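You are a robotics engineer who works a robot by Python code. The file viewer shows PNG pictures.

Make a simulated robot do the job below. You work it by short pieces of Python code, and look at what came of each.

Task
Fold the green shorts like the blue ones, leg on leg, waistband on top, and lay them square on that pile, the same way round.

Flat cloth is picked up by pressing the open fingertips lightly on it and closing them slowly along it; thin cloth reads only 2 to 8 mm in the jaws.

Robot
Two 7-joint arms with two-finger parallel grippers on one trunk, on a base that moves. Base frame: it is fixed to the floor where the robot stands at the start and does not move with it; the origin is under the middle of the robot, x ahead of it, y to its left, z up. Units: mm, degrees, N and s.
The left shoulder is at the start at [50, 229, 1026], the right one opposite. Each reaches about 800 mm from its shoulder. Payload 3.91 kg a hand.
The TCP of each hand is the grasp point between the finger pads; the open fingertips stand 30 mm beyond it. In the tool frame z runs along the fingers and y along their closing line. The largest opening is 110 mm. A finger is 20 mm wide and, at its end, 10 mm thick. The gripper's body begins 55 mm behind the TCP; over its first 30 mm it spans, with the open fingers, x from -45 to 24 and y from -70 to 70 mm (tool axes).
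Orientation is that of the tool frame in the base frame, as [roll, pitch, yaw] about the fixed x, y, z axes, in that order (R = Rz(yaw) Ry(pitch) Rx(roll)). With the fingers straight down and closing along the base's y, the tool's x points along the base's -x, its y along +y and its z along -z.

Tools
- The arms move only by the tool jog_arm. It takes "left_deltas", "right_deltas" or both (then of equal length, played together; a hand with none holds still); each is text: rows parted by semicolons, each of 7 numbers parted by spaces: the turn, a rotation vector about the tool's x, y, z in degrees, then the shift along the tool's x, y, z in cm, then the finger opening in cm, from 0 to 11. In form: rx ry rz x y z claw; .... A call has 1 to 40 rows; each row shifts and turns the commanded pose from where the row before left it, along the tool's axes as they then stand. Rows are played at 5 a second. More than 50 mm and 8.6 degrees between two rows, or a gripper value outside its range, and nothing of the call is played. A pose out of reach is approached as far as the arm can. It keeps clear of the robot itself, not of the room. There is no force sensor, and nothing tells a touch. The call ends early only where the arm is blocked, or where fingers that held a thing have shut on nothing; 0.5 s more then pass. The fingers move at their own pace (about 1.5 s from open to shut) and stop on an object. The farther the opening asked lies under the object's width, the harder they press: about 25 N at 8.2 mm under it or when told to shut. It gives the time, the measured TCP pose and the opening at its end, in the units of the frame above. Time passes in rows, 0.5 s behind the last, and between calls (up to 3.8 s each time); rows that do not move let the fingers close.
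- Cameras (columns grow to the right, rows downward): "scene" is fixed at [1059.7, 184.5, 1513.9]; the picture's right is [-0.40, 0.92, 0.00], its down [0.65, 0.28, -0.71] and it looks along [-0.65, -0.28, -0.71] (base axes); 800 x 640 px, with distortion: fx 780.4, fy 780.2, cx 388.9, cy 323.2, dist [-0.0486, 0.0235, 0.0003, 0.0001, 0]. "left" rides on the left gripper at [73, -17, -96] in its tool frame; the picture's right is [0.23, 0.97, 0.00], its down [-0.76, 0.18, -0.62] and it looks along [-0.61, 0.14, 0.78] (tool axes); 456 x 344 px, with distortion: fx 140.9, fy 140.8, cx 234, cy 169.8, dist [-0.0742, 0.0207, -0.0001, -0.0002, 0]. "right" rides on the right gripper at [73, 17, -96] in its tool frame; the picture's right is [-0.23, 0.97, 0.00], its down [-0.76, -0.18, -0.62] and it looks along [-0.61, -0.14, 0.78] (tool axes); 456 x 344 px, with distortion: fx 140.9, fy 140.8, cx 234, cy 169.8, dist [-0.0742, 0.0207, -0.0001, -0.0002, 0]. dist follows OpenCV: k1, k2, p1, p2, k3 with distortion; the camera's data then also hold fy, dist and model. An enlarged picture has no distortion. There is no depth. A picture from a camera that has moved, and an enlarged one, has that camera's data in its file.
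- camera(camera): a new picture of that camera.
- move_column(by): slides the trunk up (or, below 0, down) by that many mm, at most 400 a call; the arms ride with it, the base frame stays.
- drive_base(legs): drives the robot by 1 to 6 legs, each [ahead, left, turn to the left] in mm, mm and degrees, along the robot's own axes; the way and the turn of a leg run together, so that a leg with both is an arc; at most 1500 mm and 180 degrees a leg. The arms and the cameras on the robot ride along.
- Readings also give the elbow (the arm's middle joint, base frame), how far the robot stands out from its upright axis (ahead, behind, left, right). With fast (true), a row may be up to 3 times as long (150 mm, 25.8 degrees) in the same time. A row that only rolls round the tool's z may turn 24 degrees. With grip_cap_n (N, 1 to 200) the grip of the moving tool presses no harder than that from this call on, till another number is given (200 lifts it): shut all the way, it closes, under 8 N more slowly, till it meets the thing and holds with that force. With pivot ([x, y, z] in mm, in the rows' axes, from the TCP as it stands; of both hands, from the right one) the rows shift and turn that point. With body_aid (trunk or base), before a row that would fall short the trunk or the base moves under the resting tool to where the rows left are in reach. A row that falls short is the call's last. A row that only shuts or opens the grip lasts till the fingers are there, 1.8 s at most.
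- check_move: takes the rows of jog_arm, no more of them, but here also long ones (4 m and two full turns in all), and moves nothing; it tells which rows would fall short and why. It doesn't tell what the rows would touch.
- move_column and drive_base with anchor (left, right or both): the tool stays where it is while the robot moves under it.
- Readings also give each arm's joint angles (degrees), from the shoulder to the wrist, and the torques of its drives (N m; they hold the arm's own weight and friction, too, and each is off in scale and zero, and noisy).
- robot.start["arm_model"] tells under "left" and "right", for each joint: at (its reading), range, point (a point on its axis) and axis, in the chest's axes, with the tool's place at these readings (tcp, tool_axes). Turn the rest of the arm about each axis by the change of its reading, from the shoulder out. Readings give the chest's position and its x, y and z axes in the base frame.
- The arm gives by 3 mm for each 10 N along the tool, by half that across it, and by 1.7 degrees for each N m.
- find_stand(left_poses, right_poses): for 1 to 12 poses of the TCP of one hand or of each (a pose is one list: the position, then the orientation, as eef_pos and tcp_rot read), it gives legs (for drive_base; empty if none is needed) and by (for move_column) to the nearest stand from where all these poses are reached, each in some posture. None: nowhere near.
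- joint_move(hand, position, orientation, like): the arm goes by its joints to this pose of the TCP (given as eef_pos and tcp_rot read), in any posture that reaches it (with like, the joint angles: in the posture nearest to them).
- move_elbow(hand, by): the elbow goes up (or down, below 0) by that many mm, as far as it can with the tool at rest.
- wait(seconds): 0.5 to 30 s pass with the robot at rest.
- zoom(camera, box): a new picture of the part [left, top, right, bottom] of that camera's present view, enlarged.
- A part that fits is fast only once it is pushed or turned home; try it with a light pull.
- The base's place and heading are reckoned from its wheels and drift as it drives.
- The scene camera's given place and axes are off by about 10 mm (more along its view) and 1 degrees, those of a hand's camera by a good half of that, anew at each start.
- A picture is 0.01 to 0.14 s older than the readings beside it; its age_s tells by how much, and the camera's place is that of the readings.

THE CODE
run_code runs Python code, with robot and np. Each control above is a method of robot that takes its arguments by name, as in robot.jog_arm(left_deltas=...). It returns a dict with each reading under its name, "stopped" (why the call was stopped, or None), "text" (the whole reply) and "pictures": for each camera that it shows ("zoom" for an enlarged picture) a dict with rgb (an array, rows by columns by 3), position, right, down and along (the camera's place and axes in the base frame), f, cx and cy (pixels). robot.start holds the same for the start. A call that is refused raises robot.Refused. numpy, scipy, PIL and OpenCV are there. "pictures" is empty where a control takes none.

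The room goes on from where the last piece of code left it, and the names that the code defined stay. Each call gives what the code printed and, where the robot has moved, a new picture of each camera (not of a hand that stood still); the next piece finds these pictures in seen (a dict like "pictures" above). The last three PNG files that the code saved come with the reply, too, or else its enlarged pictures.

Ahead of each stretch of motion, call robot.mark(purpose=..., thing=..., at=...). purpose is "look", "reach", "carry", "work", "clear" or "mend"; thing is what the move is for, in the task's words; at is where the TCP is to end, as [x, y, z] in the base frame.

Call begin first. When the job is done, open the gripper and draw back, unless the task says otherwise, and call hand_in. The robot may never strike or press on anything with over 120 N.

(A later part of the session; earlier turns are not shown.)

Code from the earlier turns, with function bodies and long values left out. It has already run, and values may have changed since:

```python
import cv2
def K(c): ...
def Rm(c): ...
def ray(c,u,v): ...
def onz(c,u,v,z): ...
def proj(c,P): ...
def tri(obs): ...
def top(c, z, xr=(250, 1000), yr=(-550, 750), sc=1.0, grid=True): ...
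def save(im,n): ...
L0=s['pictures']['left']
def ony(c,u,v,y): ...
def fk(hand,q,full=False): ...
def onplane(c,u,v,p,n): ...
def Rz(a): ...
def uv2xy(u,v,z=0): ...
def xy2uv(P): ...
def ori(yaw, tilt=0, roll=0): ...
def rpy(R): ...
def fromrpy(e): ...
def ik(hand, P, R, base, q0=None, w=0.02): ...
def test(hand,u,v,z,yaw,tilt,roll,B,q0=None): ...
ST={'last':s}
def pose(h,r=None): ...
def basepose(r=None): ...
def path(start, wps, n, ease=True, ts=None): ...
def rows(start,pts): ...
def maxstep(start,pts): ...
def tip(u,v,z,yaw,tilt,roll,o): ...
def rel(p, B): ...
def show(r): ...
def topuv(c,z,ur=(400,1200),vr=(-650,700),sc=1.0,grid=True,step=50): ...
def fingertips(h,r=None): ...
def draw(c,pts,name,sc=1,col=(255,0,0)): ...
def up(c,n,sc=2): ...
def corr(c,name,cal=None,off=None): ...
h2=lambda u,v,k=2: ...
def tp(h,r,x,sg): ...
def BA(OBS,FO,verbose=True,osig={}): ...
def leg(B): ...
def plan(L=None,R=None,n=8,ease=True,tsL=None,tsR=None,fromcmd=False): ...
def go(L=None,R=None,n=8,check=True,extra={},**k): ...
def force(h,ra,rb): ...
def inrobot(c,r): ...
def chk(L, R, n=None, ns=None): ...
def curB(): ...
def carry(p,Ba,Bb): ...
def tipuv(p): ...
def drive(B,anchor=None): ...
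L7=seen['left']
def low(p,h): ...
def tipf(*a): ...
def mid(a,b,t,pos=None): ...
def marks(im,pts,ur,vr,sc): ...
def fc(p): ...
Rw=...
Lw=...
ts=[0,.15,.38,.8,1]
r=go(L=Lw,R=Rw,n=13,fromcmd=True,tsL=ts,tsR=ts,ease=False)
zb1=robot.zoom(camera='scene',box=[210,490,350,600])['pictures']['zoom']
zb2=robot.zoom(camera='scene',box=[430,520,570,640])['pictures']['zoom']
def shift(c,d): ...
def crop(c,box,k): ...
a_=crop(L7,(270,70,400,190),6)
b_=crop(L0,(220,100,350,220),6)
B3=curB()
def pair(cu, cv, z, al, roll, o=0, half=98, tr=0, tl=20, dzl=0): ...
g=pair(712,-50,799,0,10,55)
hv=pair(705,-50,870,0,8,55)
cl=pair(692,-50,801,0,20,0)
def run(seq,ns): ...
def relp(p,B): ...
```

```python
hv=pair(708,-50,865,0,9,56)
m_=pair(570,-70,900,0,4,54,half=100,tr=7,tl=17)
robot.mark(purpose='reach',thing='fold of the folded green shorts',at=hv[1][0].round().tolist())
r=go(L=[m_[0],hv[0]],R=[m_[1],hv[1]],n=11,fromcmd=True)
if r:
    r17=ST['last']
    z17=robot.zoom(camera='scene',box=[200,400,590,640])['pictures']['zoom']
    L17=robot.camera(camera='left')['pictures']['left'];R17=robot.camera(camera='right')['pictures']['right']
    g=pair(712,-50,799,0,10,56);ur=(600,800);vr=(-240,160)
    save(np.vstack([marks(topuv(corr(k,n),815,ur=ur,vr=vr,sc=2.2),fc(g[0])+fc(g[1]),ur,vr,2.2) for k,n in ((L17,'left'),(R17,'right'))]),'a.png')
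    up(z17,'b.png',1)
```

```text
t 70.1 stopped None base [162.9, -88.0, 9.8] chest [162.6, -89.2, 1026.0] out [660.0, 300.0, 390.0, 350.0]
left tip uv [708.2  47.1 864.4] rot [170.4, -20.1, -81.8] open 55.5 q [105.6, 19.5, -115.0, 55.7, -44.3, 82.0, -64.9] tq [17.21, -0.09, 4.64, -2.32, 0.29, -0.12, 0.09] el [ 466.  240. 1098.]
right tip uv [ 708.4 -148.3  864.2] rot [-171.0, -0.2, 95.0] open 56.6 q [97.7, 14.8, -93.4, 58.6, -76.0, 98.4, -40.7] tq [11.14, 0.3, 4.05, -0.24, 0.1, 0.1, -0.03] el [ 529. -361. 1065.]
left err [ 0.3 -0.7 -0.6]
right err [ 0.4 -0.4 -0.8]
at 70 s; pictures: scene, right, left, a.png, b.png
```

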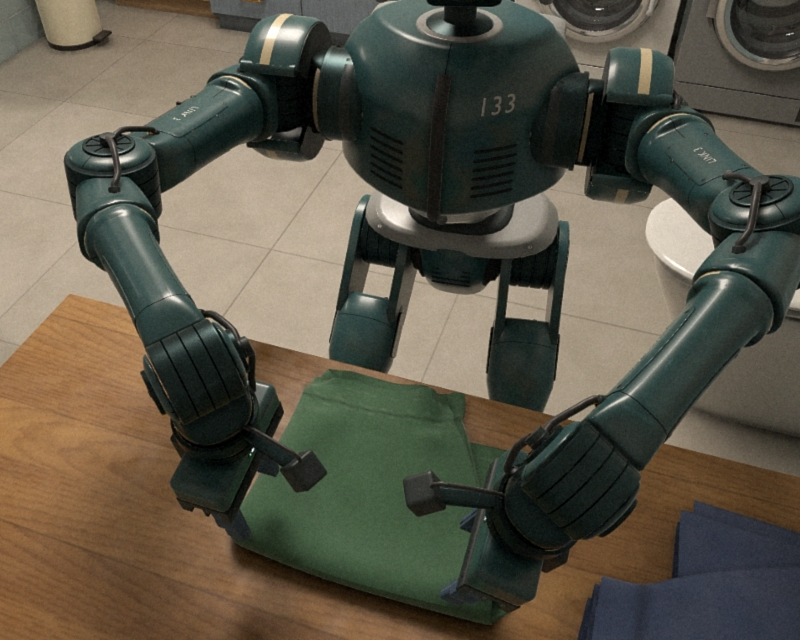

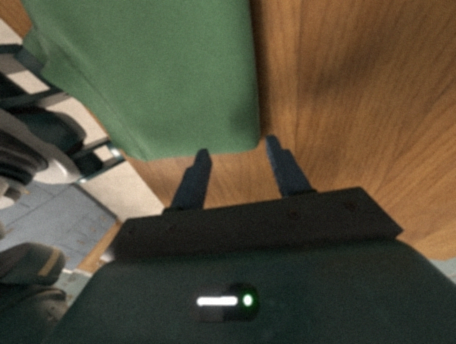

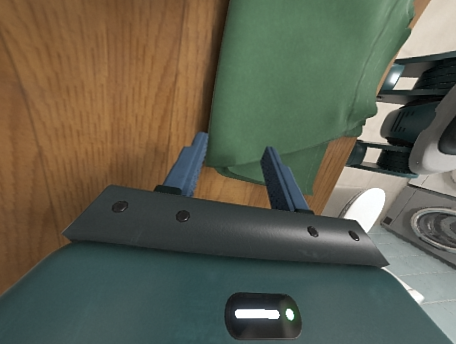

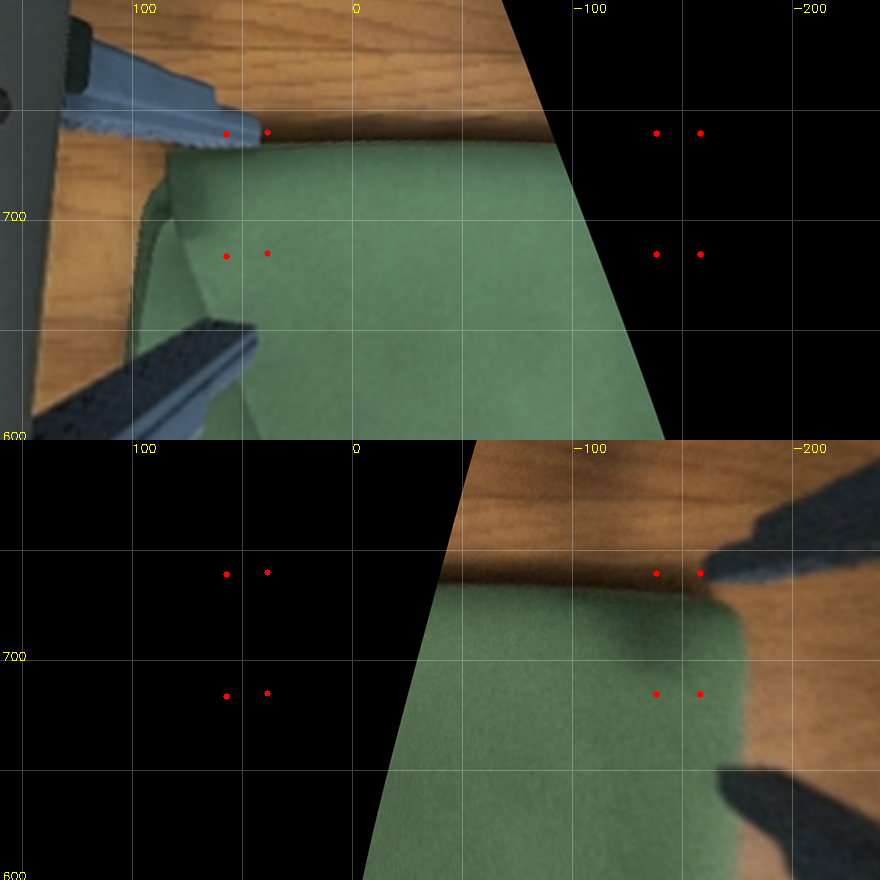

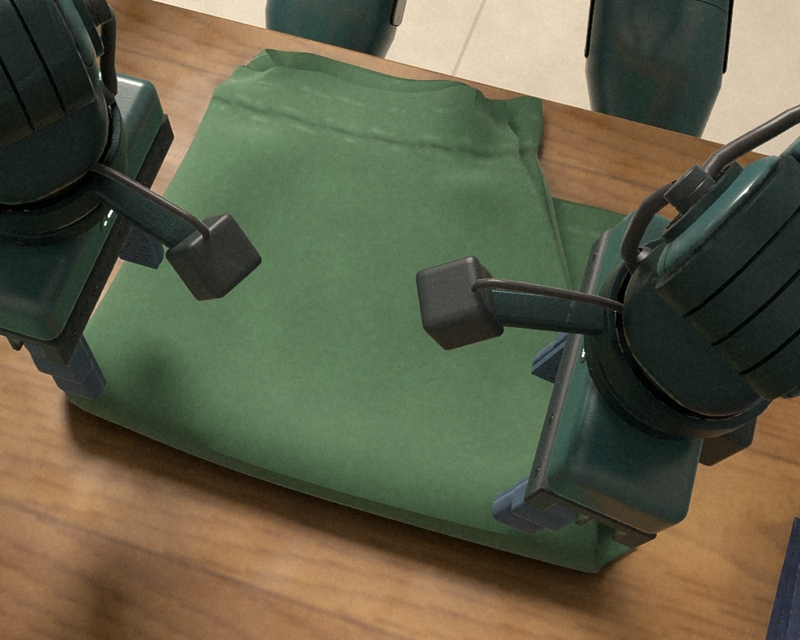

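```python
a_=pair(714,-50,840,0,10,60,half=96);g=pair(714,-50,799,0,10,60,half=96,dzl=3)
robot.mark(purpose='reach',thing='fold of the folded green shorts',at=g[1][0].round().tolist())
r=go(L=[a_[0],g[0]],R=[a_[1],g[1]],n=8,fromcmd=True,tsL=[0,.3,1],tsR=[0,.3,1])
if r:
    r18=ST['last'];print(force('left',r17,r18),force('right',r17,r18))
    z18=robot.zoom(camera='scene',box=[200,440,590,640])['pictures']['zoom']
    z18l=robot.zoom(camera='left',box=[160,80,320,200])['pictures']['zoom']
    z18r=robot.zoom(camera='right',box=[160,80,320,200])['pictures']['zoom']
```

```text
t 72.3 stopped None base [162.1, -89.5, 10.2] chest [161.0, -89.6, 1026.1] out [660.0, 300.0, 380.0, 340.0]
left tip uv [713.4  44.4 807.2] rot [169.8, -20.0, -81.6] open 59.7 q [99.0, 17.7, -115.2, 52.2, -46.1, 78.6, -67.6] tq [11.98, -0.27, 1.75, -2.26, -0.85, -0.43, 0.08] el [ 475.  231. 1064.]
right tip uv [ 713.8 -146.4  803.2] rot [-170.0, 0.2, 95.0] open 59.3 q [91.7, 12.8, -95.4, 54.7, -78.5, 94.0, -43.3] tq [9.06, 0.05, 2.63, 0.0, -0.09, -0.4, -0.03] el [ 534. -350. 1033.]
left err [-0.7 -1.5  5.1]
right err [-0.2 -0.3  4.2]
[-3.   0.2 11.1] [-1.  -0.7  4.9]
at 72 s; pictures: scene, right, left, 157_zoom.png, 158_zoom.png, 159_zoom.png
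```

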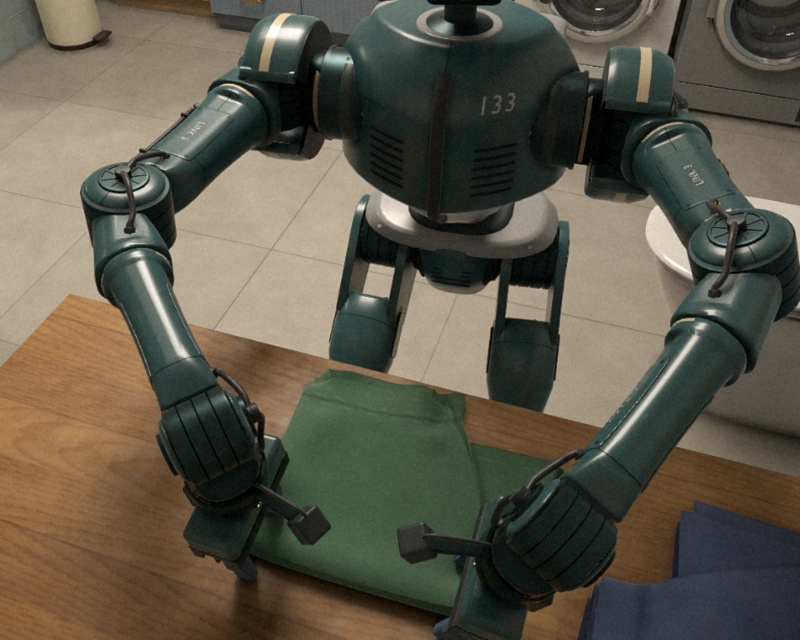

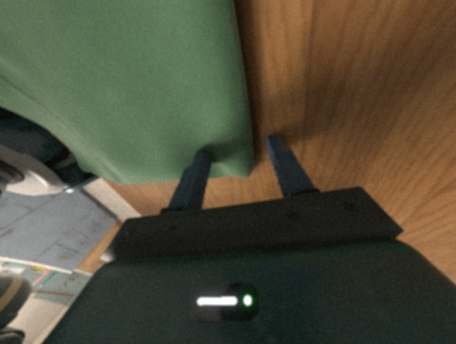

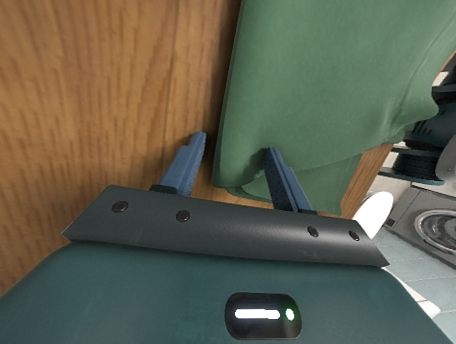

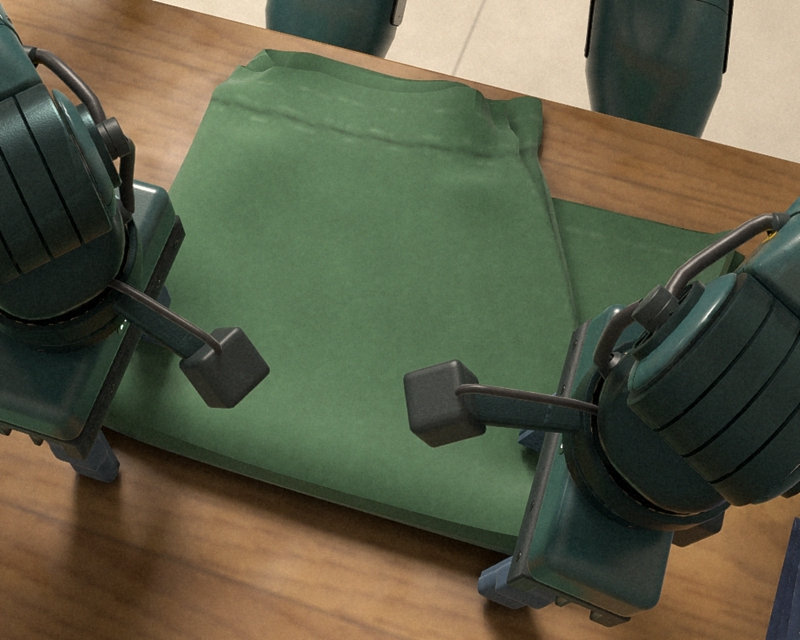

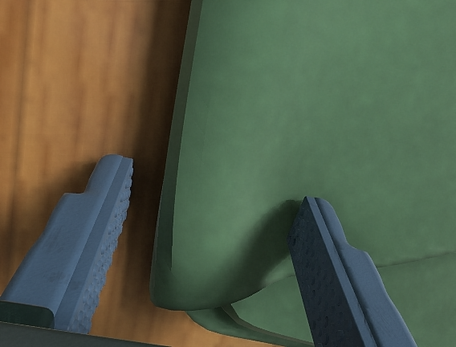

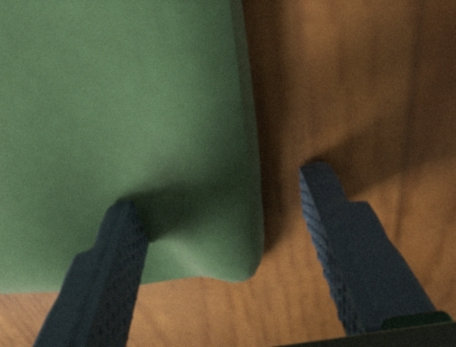

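```python
m_=pair(702,-50,798,0,13,30,half=96,dzl=3);cl=pair(692,-50,798,0,18,0,half=96,dzl=3.5)
robot.mark(purpose='work',thing='pinch the fold of the green shorts',at=cl[1][0].round().tolist())
r=go(L=[m_[0],cl[0]],R=[m_[1],cl[1]],n=11,fromcmd=True,ease=False,tsL=[0,.55,1],tsR=[0,.55,1])
if r:
    r19=ST['last'];print(force('left',r17,r19),force('right',r17,r19))
    z18=robot.zoom(camera='scene',box=[200,440,590,640])['pictures']['zoom']
    z18l=robot.zoom(camera='left',box=[160,80,320,200])['pictures']['zoom']
    z18r=robot.zoom(camera='right',box=[160,80,320,200])['pictures']['zoom']
```

```text
t 75.1 stopped None base [162.2, -89.5, 10.2] chest [161.6, -89.4, 1025.9] out [670.0, 300.0, 370.0, 340.0]
left tip uv [693.2  44.2 806.7] rot [161.1, -19.5, -78.6] open 12.5 q [97.3, 15.9, -114.8, 48.1, -43.3, 86.6, -66.7] tq [11.6, 0.11, 1.16, -0.91, -0.9, 0.54, -0.02] el [ 479.  222. 1056.]
right tip uv [ 694.2 -144.6  805.6] rot [-162.3, -0.3, 94.8] open 11.4 q [90.6, 11.2, -94.2, 50.8, -74.2, 99.7, -44.7] tq [6.32, 0.26, 0.51, 0.76, -0.12, 0.53, -0.06] el [ 534. -341. 1028.]
left err [ 1.3 -1.4  5.2]
right err [2.  1.4 7.7]
[ 3.9 -2.2  9.9] [4.9 1.9 8.8]
at 75 s; pictures: scene, right, left, 163_zoom.png, 164_zoom.png, 165_zoom.png
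```

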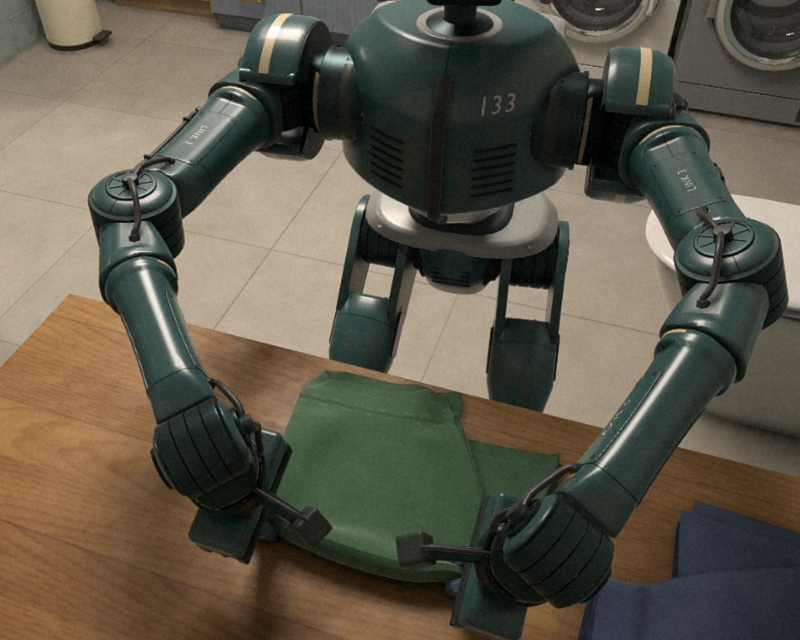

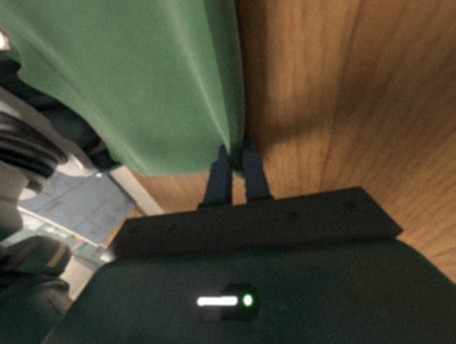

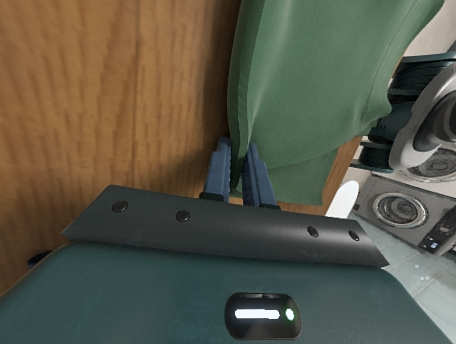

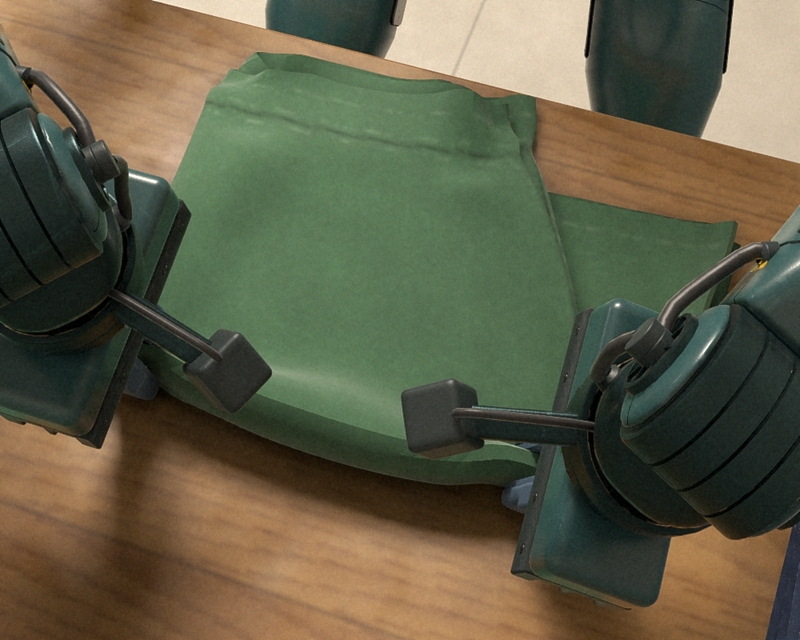

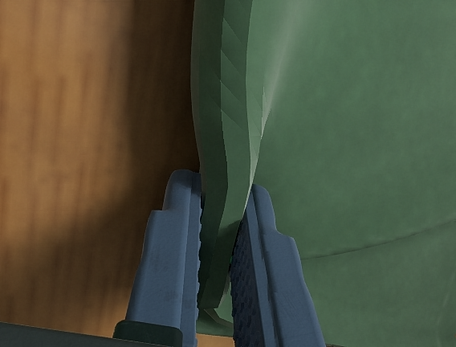

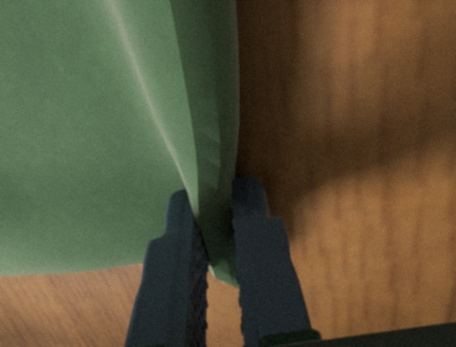

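```python
w1=pair(683,-50,850,0,17,0,half=97,dzl=2);w2=pair(640,-52,970,0,11,0,half=98);w3=pair(585,-70,1085,3,4,0,half=98)
robot.mark(purpose='carry',thing='folded green shorts',at=w3[1][0].round().tolist())
r=go(L=[w1[0],w2[0],w3[0]],R=[w1[1],w2[1],w3[1]],n=14,fromcmd=True,tsL=[0,.17,.58,1],tsR=[0,.17,.58,1])
if r:
    r20=ST['last']
    z20=robot.zoom(camera='scene',box=[220,160,640,560])['pictures']['zoom']
```

```text
t 78.4 stopped None base [162.2, -89.5, 10.2] chest [163.0, -89.3, 1026.4] out [500.0, 300.0, 450.0, 400.0]
left tip uv [ 580.1   27.1 1084.3] rot [175.4, -20.2, -80.6] open 12.2 q [135.2, 31.6, -108.5, 82.3, -36.7, 89.9, -41.3] tq [12.28, -1.51, 5.41, -4.58, 0.21, 0.01, -0.05] el [ 369.  292. 1216.]
right tip uv [ 591.4 -167.6 1084.5] rot [-175.8, -0.1, 97.8] open 8.0 q [130.3, 23.2, -98.2, 77.9, -51.3, 107.4, -30.1] tq [8.66, 0.24, 3.74, -3.54, -0.08, 0.49, -0.04] el [ 457. -411. 1214.]
left err [ 0.4 -0.6 -0.7]
right err [ 1.3  0.3 -0.5]
at 78 s; pictures: scene, right, left, 169_zoom.png
```

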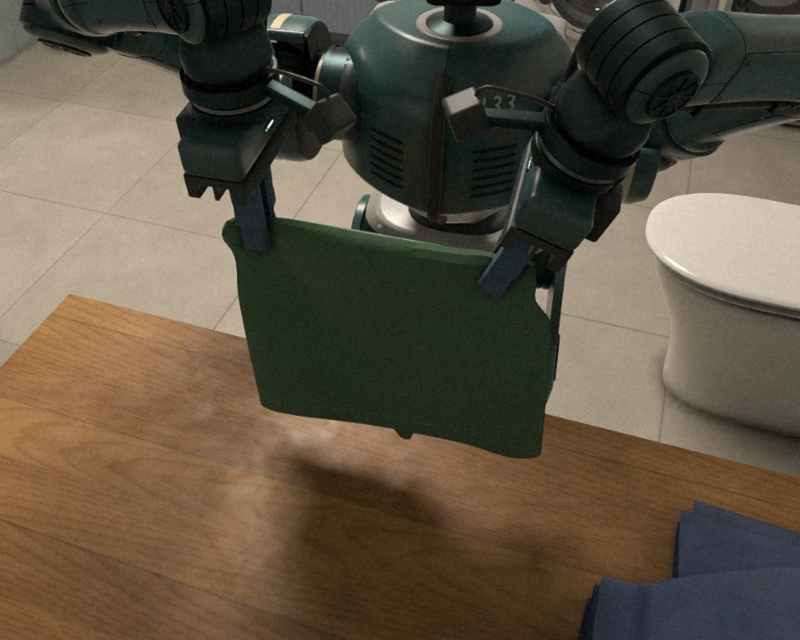

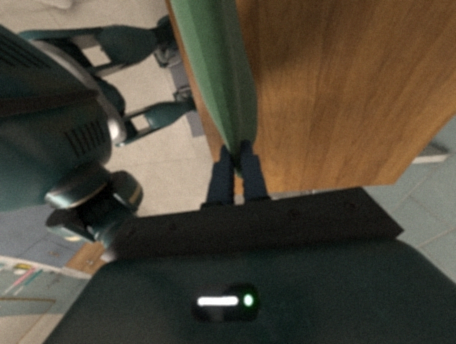

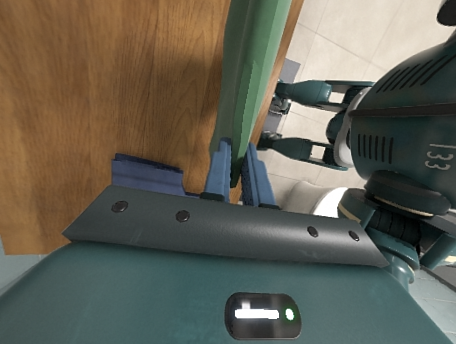

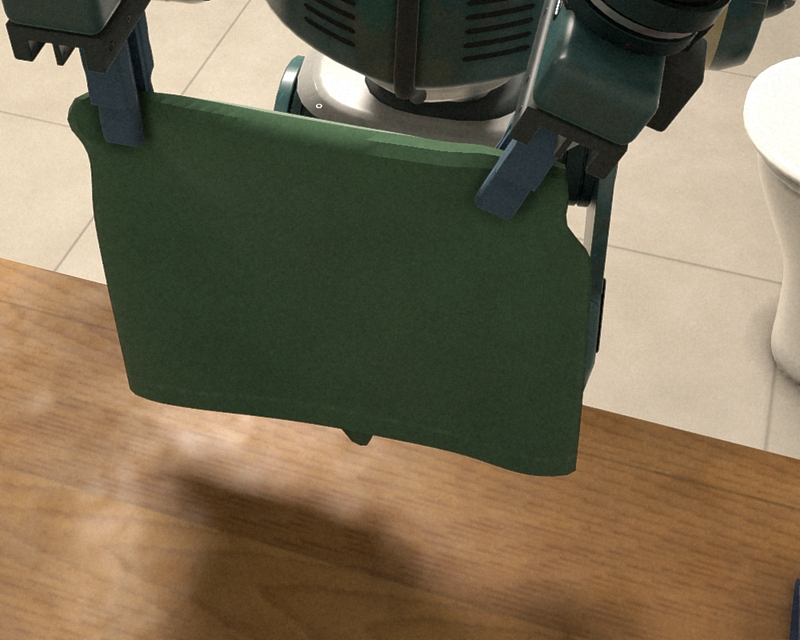

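```python
S20=seen['scene']
def tipP(h,r=None):
    P,R=pose(h,r);return P+30*R[:,2]
k=shift(corr(z20,'scene'),(-8,2,0))
pl,pr_=tipP('left'),tipP('right');e_=(pl-pr_)/np.linalg.norm(pl-pr_);n_=np.cross(e_,[0,0,1]);n_/=np.linalg.norm(n_)
for nm,uv,dn in [('R tip',(124,144),14),('L tip',(496,213),16),('fold top',(330,118),0),('fold R end',(72,110),0),('fold L end',(565,170),0),('hem R',(131,390),8),('hem L',(576,469),8),('hem mid',(340,428),8),('waist corner',(362,445),-10),('R side',(92,170),0)]:
    p=onplane(k,*uv,pr_+n_*dn,n_);print(nm,round((p-pr_)@e_,1),round(p[2],1))
B3=curB()
for B4 in [(255,55,56),(258,60,54),(262,62,56)]:
    st=pair(709,160,1085,90,0);md=pair(709,300,945,90,8);en=pair(709,400,838,90,15);sw=pair(709,460,836,90,-3,40)
    print(B4,run([relp(st,B4),relp(md,B4),relp(en,B4),relp(sw,B4)],[14,7,7,4]))
    print([tipuv(p) for p in relp(st,B4)])
```

```text
R tip -2.7 1081.7
L tip 197.0 1079.8
fold top 106.7 1109.9
fold R end -37.6 1087.2
fold L end 226.7 1101.2
hem R -27.4 865.1
hem L 263.2 878.9
hem mid 114.9 871.0
waist corner 125.5 834.2
R side -31.9 1046.2
(255, 55, 56) every row is in reach
[array([ 460.2, -312.8, 1085. ]), array([ 584. , -464.7, 1085. ])]
(258, 60, 54) every row is in reach
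[array([ 461.5, -303. , 1085. ]), array([ 590.6, -450.5, 1085. ])]
(262, 62, 56) every row is in reach
[array([ 450.3, -311.8, 1085. ]), array([ 574.2, -463.7, 1085. ])]
at 80 s; pictures: scene
```

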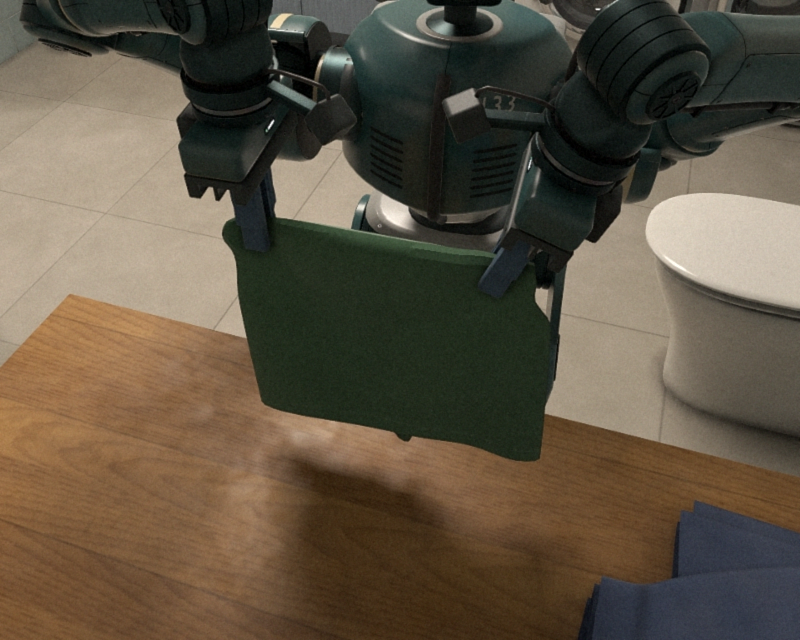

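```python
B4=np.array([256,56,55.])
st=relp(pair(709,160,1090,90,2),B4)
robot.mark(purpose='carry',thing='folded green shorts to the blue pile',at=pair(709,160,1090,90,2)[1][0].round().tolist())
cs=(tipuv(st[0])+tipuv(st[1]))/2; al=90-B4[2]+curB()[2]
ws=[pair(585+(cs[0]-585)*t+25*np.sin(np.pi*t),-70+(cs[1]+70)*t,1085+5*t,3+(al-3)*t,4-2*t) for t in (.25,.5,.75)]+[st]
r=go(L=[w[0] for w in ws],R=[w[1] for w in ws],n=14,fromcmd=True,tsL=[0,.25,.5,.75,1],tsR=[0,.25,.5,.75,1])
```

```text
t 84.3 stopped None base [162.2, -89.4, 10.2] chest [162.8, -89.3, 1026.8] out [460.0, 300.0, 300.0, 540.0]
left tip uv [ 461.7 -308.  1089.8] rot [177.8, -20.1, -44.2] open 9.5 q [141.9, -14.2, -88.4, 71.8, -48.3, 76.3, 35.1] tq [8.64, 8.41, 4.06, -5.3, -0.31, -0.37, 0.04] el [ 374.   50. 1260.]
right tip uv [ 589.  -456.9 1089. ] rot [-177.9, -0.2, 135.0] open 8.0 q [149.7, 56.3, -122.2, 83.1, -62.1, 115.3, -101.8] tq [5.72, -6.59, 4.2, -2.46, -0.01, 0.19, -0.05] el [ 348. -566. 1182.]
left err [-0.6 -0.7 -0.2]
right err [ 0.2  0.1 -1. ]
at 84 s; pictures: scene, right, left
```

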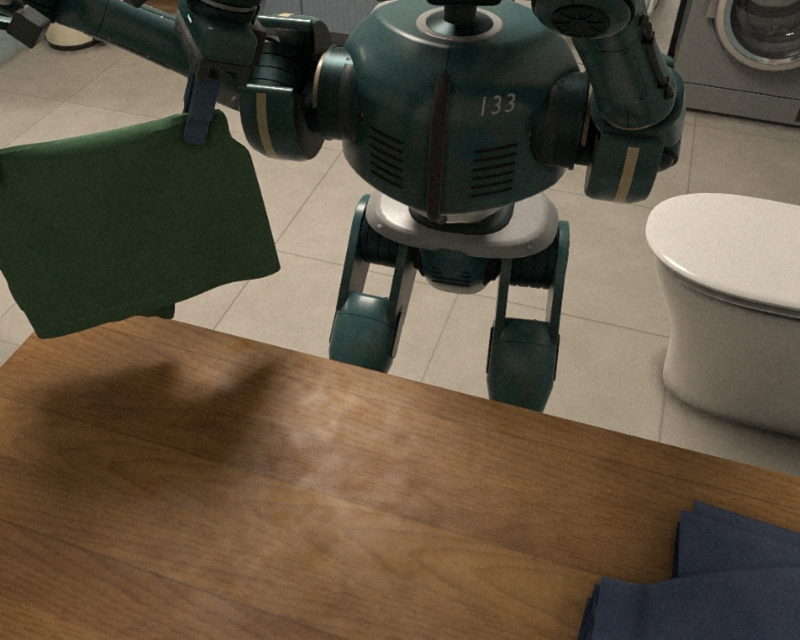

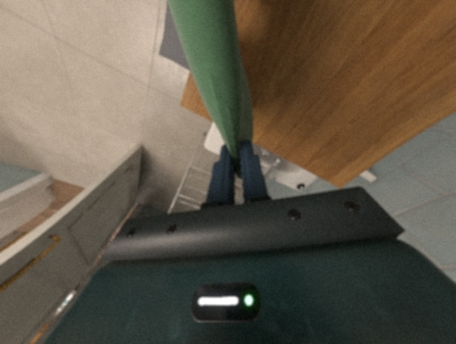

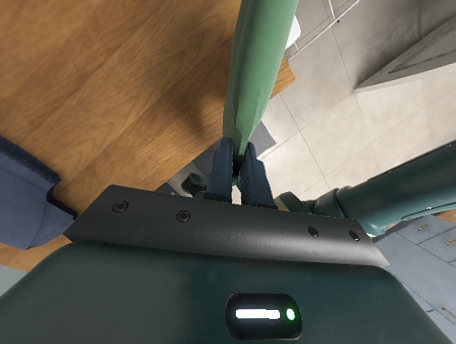

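```python
robot.mark(purpose='carry',thing='folded green shorts to the blue pile',at=pair(709,160,1090,90,2)[1][0].round().tolist())
r=drive(B4)
r21=ST['last']
```

```text
[173.7, 89.3, 49.8]
t 87.0 stopped None base [256.5, 78.9, 59.8] chest [255.6, 78.8, 1026.7] out [460.0, 300.0, 300.0, 540.0]
left tip uv [ 616.6  158.6 1089.4] rot [177.8, -20.1, 5.3] open 7.2 q [141.7, -14.1, -88.5, 72.0, -48.4, 76.2, 34.9] tq [8.81, 7.47, 4.19, -5.09, -0.18, -0.22, 0.04] el [ 287.  323. 1259.]
right tip uv [ 812.2  158.2 1089.4] rot [-177.9, -0.1, -175.4] open 7.6 q [149.7, 56.3, -122.2, 83.0, -62.1, 115.4, -101.8] tq [6.35, -5.85, 4.18, -2.2, -0.09, 0.05, -0.11] el [ 739.  -96. 1182.]
B [262.4  56.2  54.8]
left cmd-meas [1.2 0.4 0.6]
right cmd-meas [1.6 0.1 0.6]
at 87 s; pictures: scene, right, left
```

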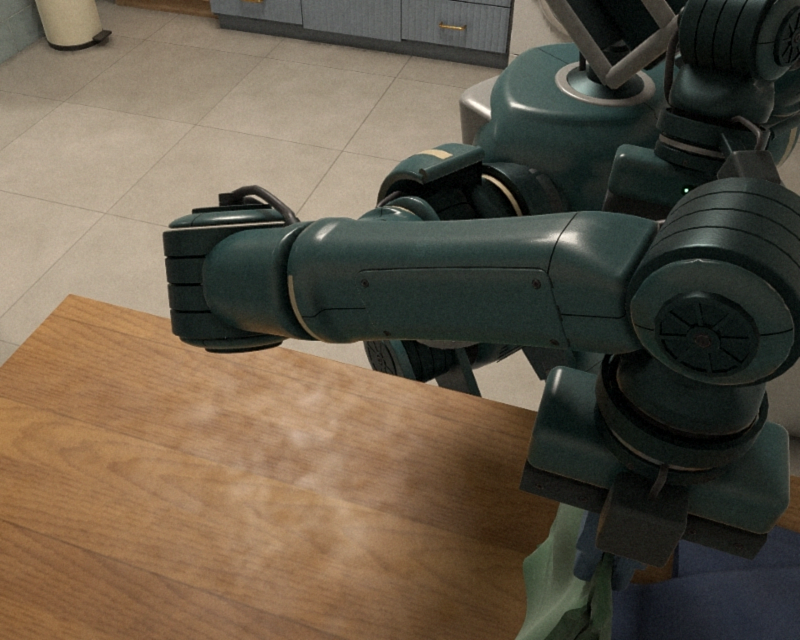

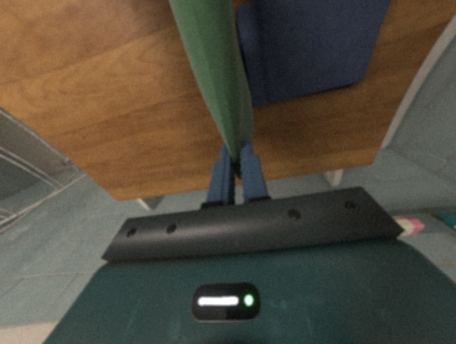

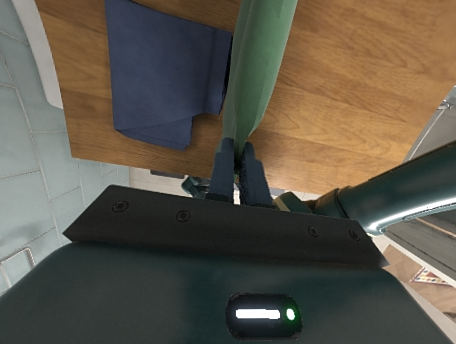

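```python
S21=seen['scene'];L21=seen['left'];R21=seen['right']
z21=robot.zoom(camera='scene',box=[490,490,690,640])['pictures']['zoom']
z21l=robot.zoom(camera='left',box=[90,0,320,200])['pictures']['zoom']
z21r=robot.zoom(camera='right',box=[160,0,400,190])['pictures']['zoom']
up(z21,'a.png',1)
save(np.hstack([cv2.resize(x['rgb'],None,fx=1.8,fy=1.8,interpolation=cv2.INTER_CUBIC) for x in (z21l,z21r)]),'b.png')
save(np.hstack([topuv(corr(k,n),824,ur=(480,950),vr=(50,550),sc=1.5) for k,n in ((L21,'left'),(R21,'right'))]),'c.png')
```

```text
at 91 s; pictures: a.png, b.png, c.png
```

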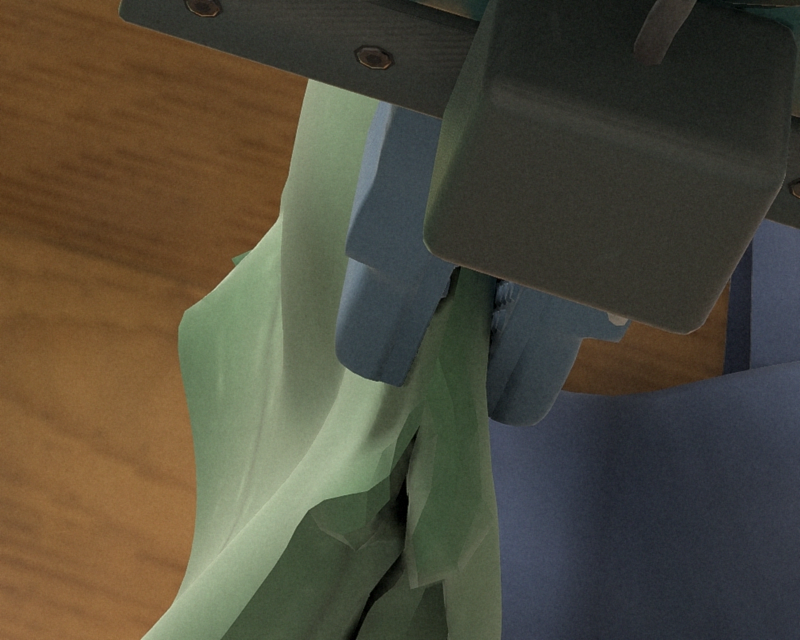

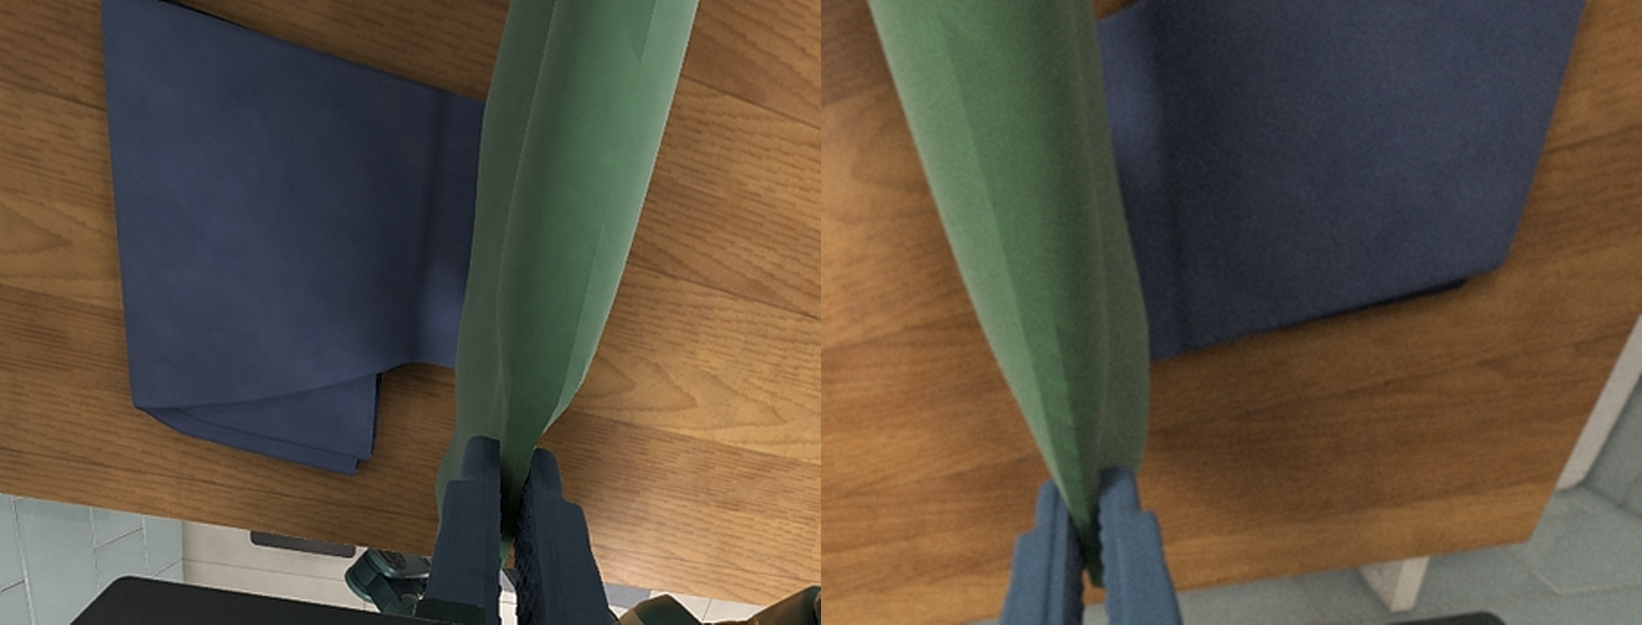

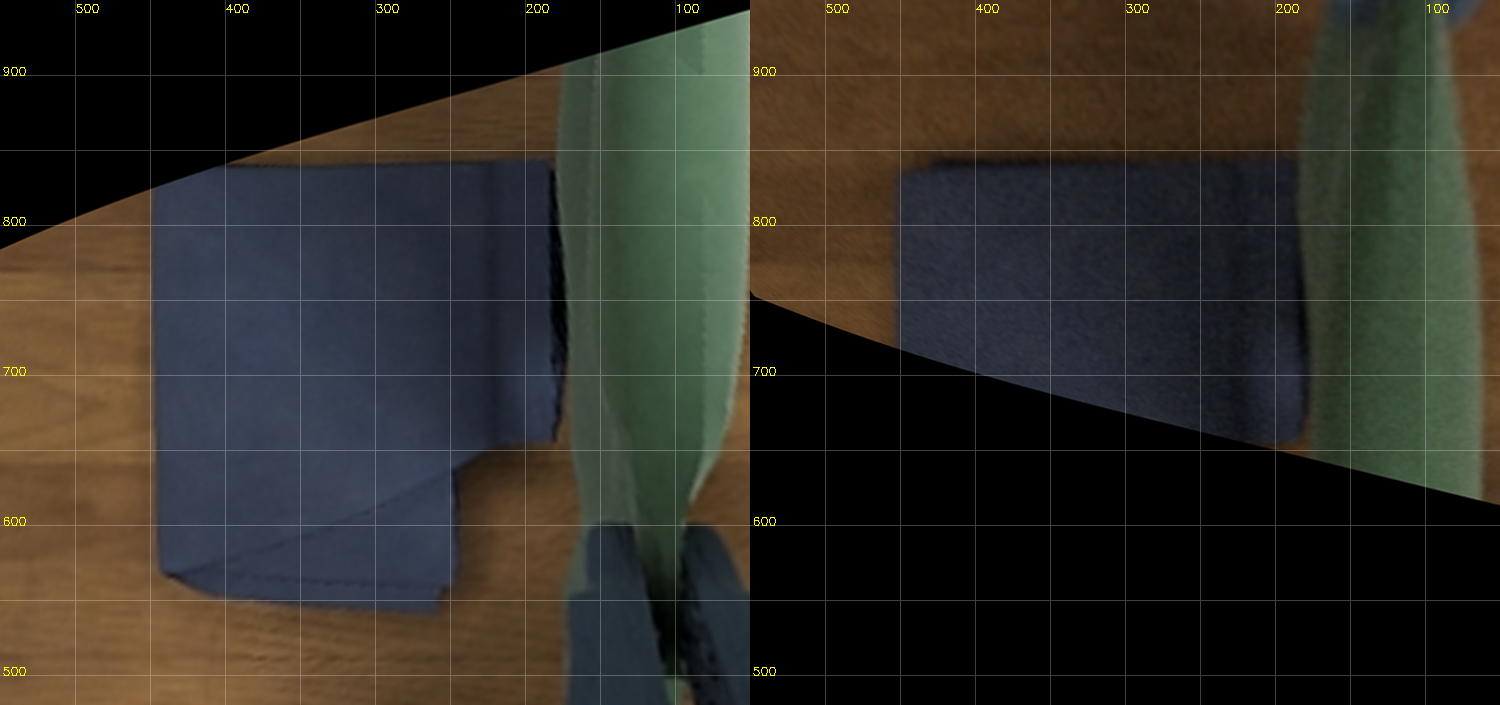

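```python
ws=[pair(710,198,1056,91,5),pair(709,252,1006,91,9),pair(708,320,938,91.2,13),pair(707,374,875,91.2,16)]
robot.mark(purpose='carry',thing='folded green shorts onto the blue pile',at=pair(706,405,840,91.2,16)[1][0].round().tolist())
r=go(L=[w[0] for w in ws],R=[w[1] for w in ws],n=16,tsL=[0,.17,.42,.73,1],tsR=[0,.17,.42,.73,1])
if r:
    r22=ST['last']
    z22=robot.zoom(camera='scene',box=[560,460,800,640])['pictures']['zoom']
```

```text
t 94.2 stopped None base [256.6, 79.1, 59.8] chest [255.5, 79.5, 1026.7] out [670.0, 300.0, 330.0, 380.0]
left tip uv [609.  372.4 874.6] rot [163.1, -19.3, 12.1] open 7.2 q [109.4, 10.6, -106.8, 85.9, -59.7, 55.3, 16.3] tq [14.27, 1.25, 6.08, -2.49, 0.06, -0.24, 0.02] el [ 243.  491. 1124.]
right tip uv [804.1 376.6 875.3] rot [-164.0, 0.2, -173.8] open 7.6 q [108.5, 18.4, -123.9, 46.4, -62.6, 98.7, -105.8] tq [11.51, 0.05, 2.49, -2.88, -0.18, 0.23, -0.08] el [ 710.  152. 1111.]
left err [-0.1  0.4 -0.4]
right err [-1.   0.5  0.3]
at 94 s; pictures: scene, right, left, 185_zoom.png
```

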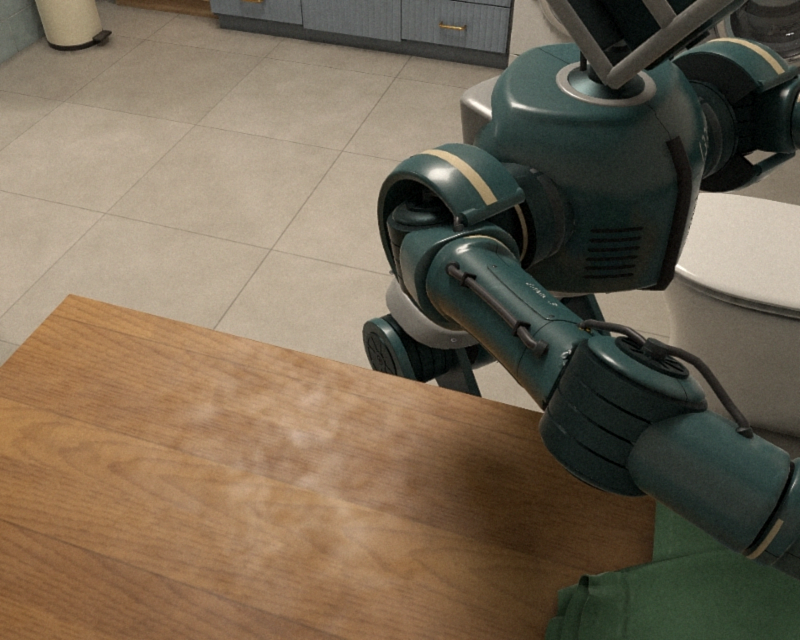

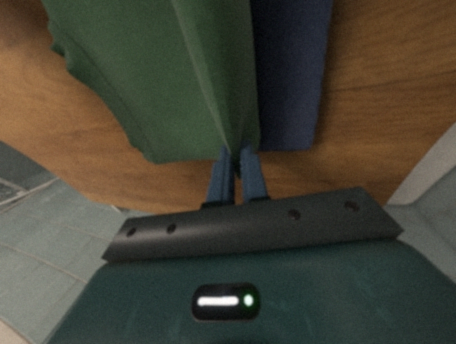

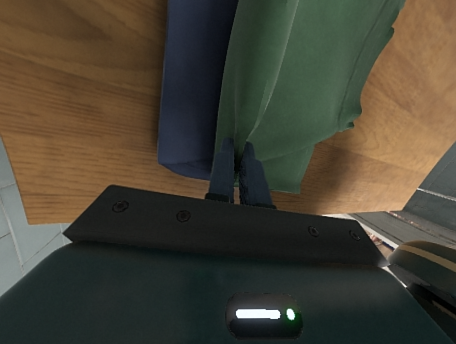

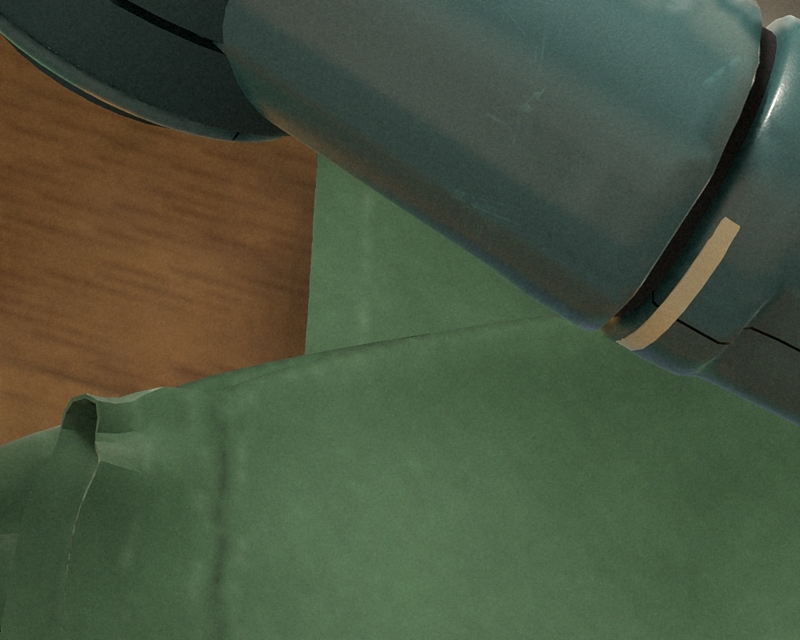

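```python
S22=seen['scene'];L22=seen['left'];R22=seen['right']
z22=robot.zoom(camera='scene',box=[520,490,720,640])['pictures']['zoom']
z22l=robot.zoom(camera='left',box=[230,0,440,210])['pictures']['zoom']
z22r=robot.zoom(camera='right',box=[20,0,250,190])['pictures']['zoom']
save(np.hstack([cv2.resize(x['rgb'],None,fx=1.8,fy=1.8,interpolation=cv2.INTER_CUBIC) for x in (z22l,z22r)]),'a.png')
save(np.hstack([topuv(corr(k,n),826,ur=(480,920),vr=(80,500),sc=1.7) for k,n in ((L22,'left'),(R22,'right'))]),'b.png')
save(np.hstack([topuv(corr(k,'scene'),820,ur=(480,780),vr=(80,380),sc=2.2) for k in (S22,S20)]),'c.png')
```

```text
at 94 s; pictures: a.png, b.png, c.png
```

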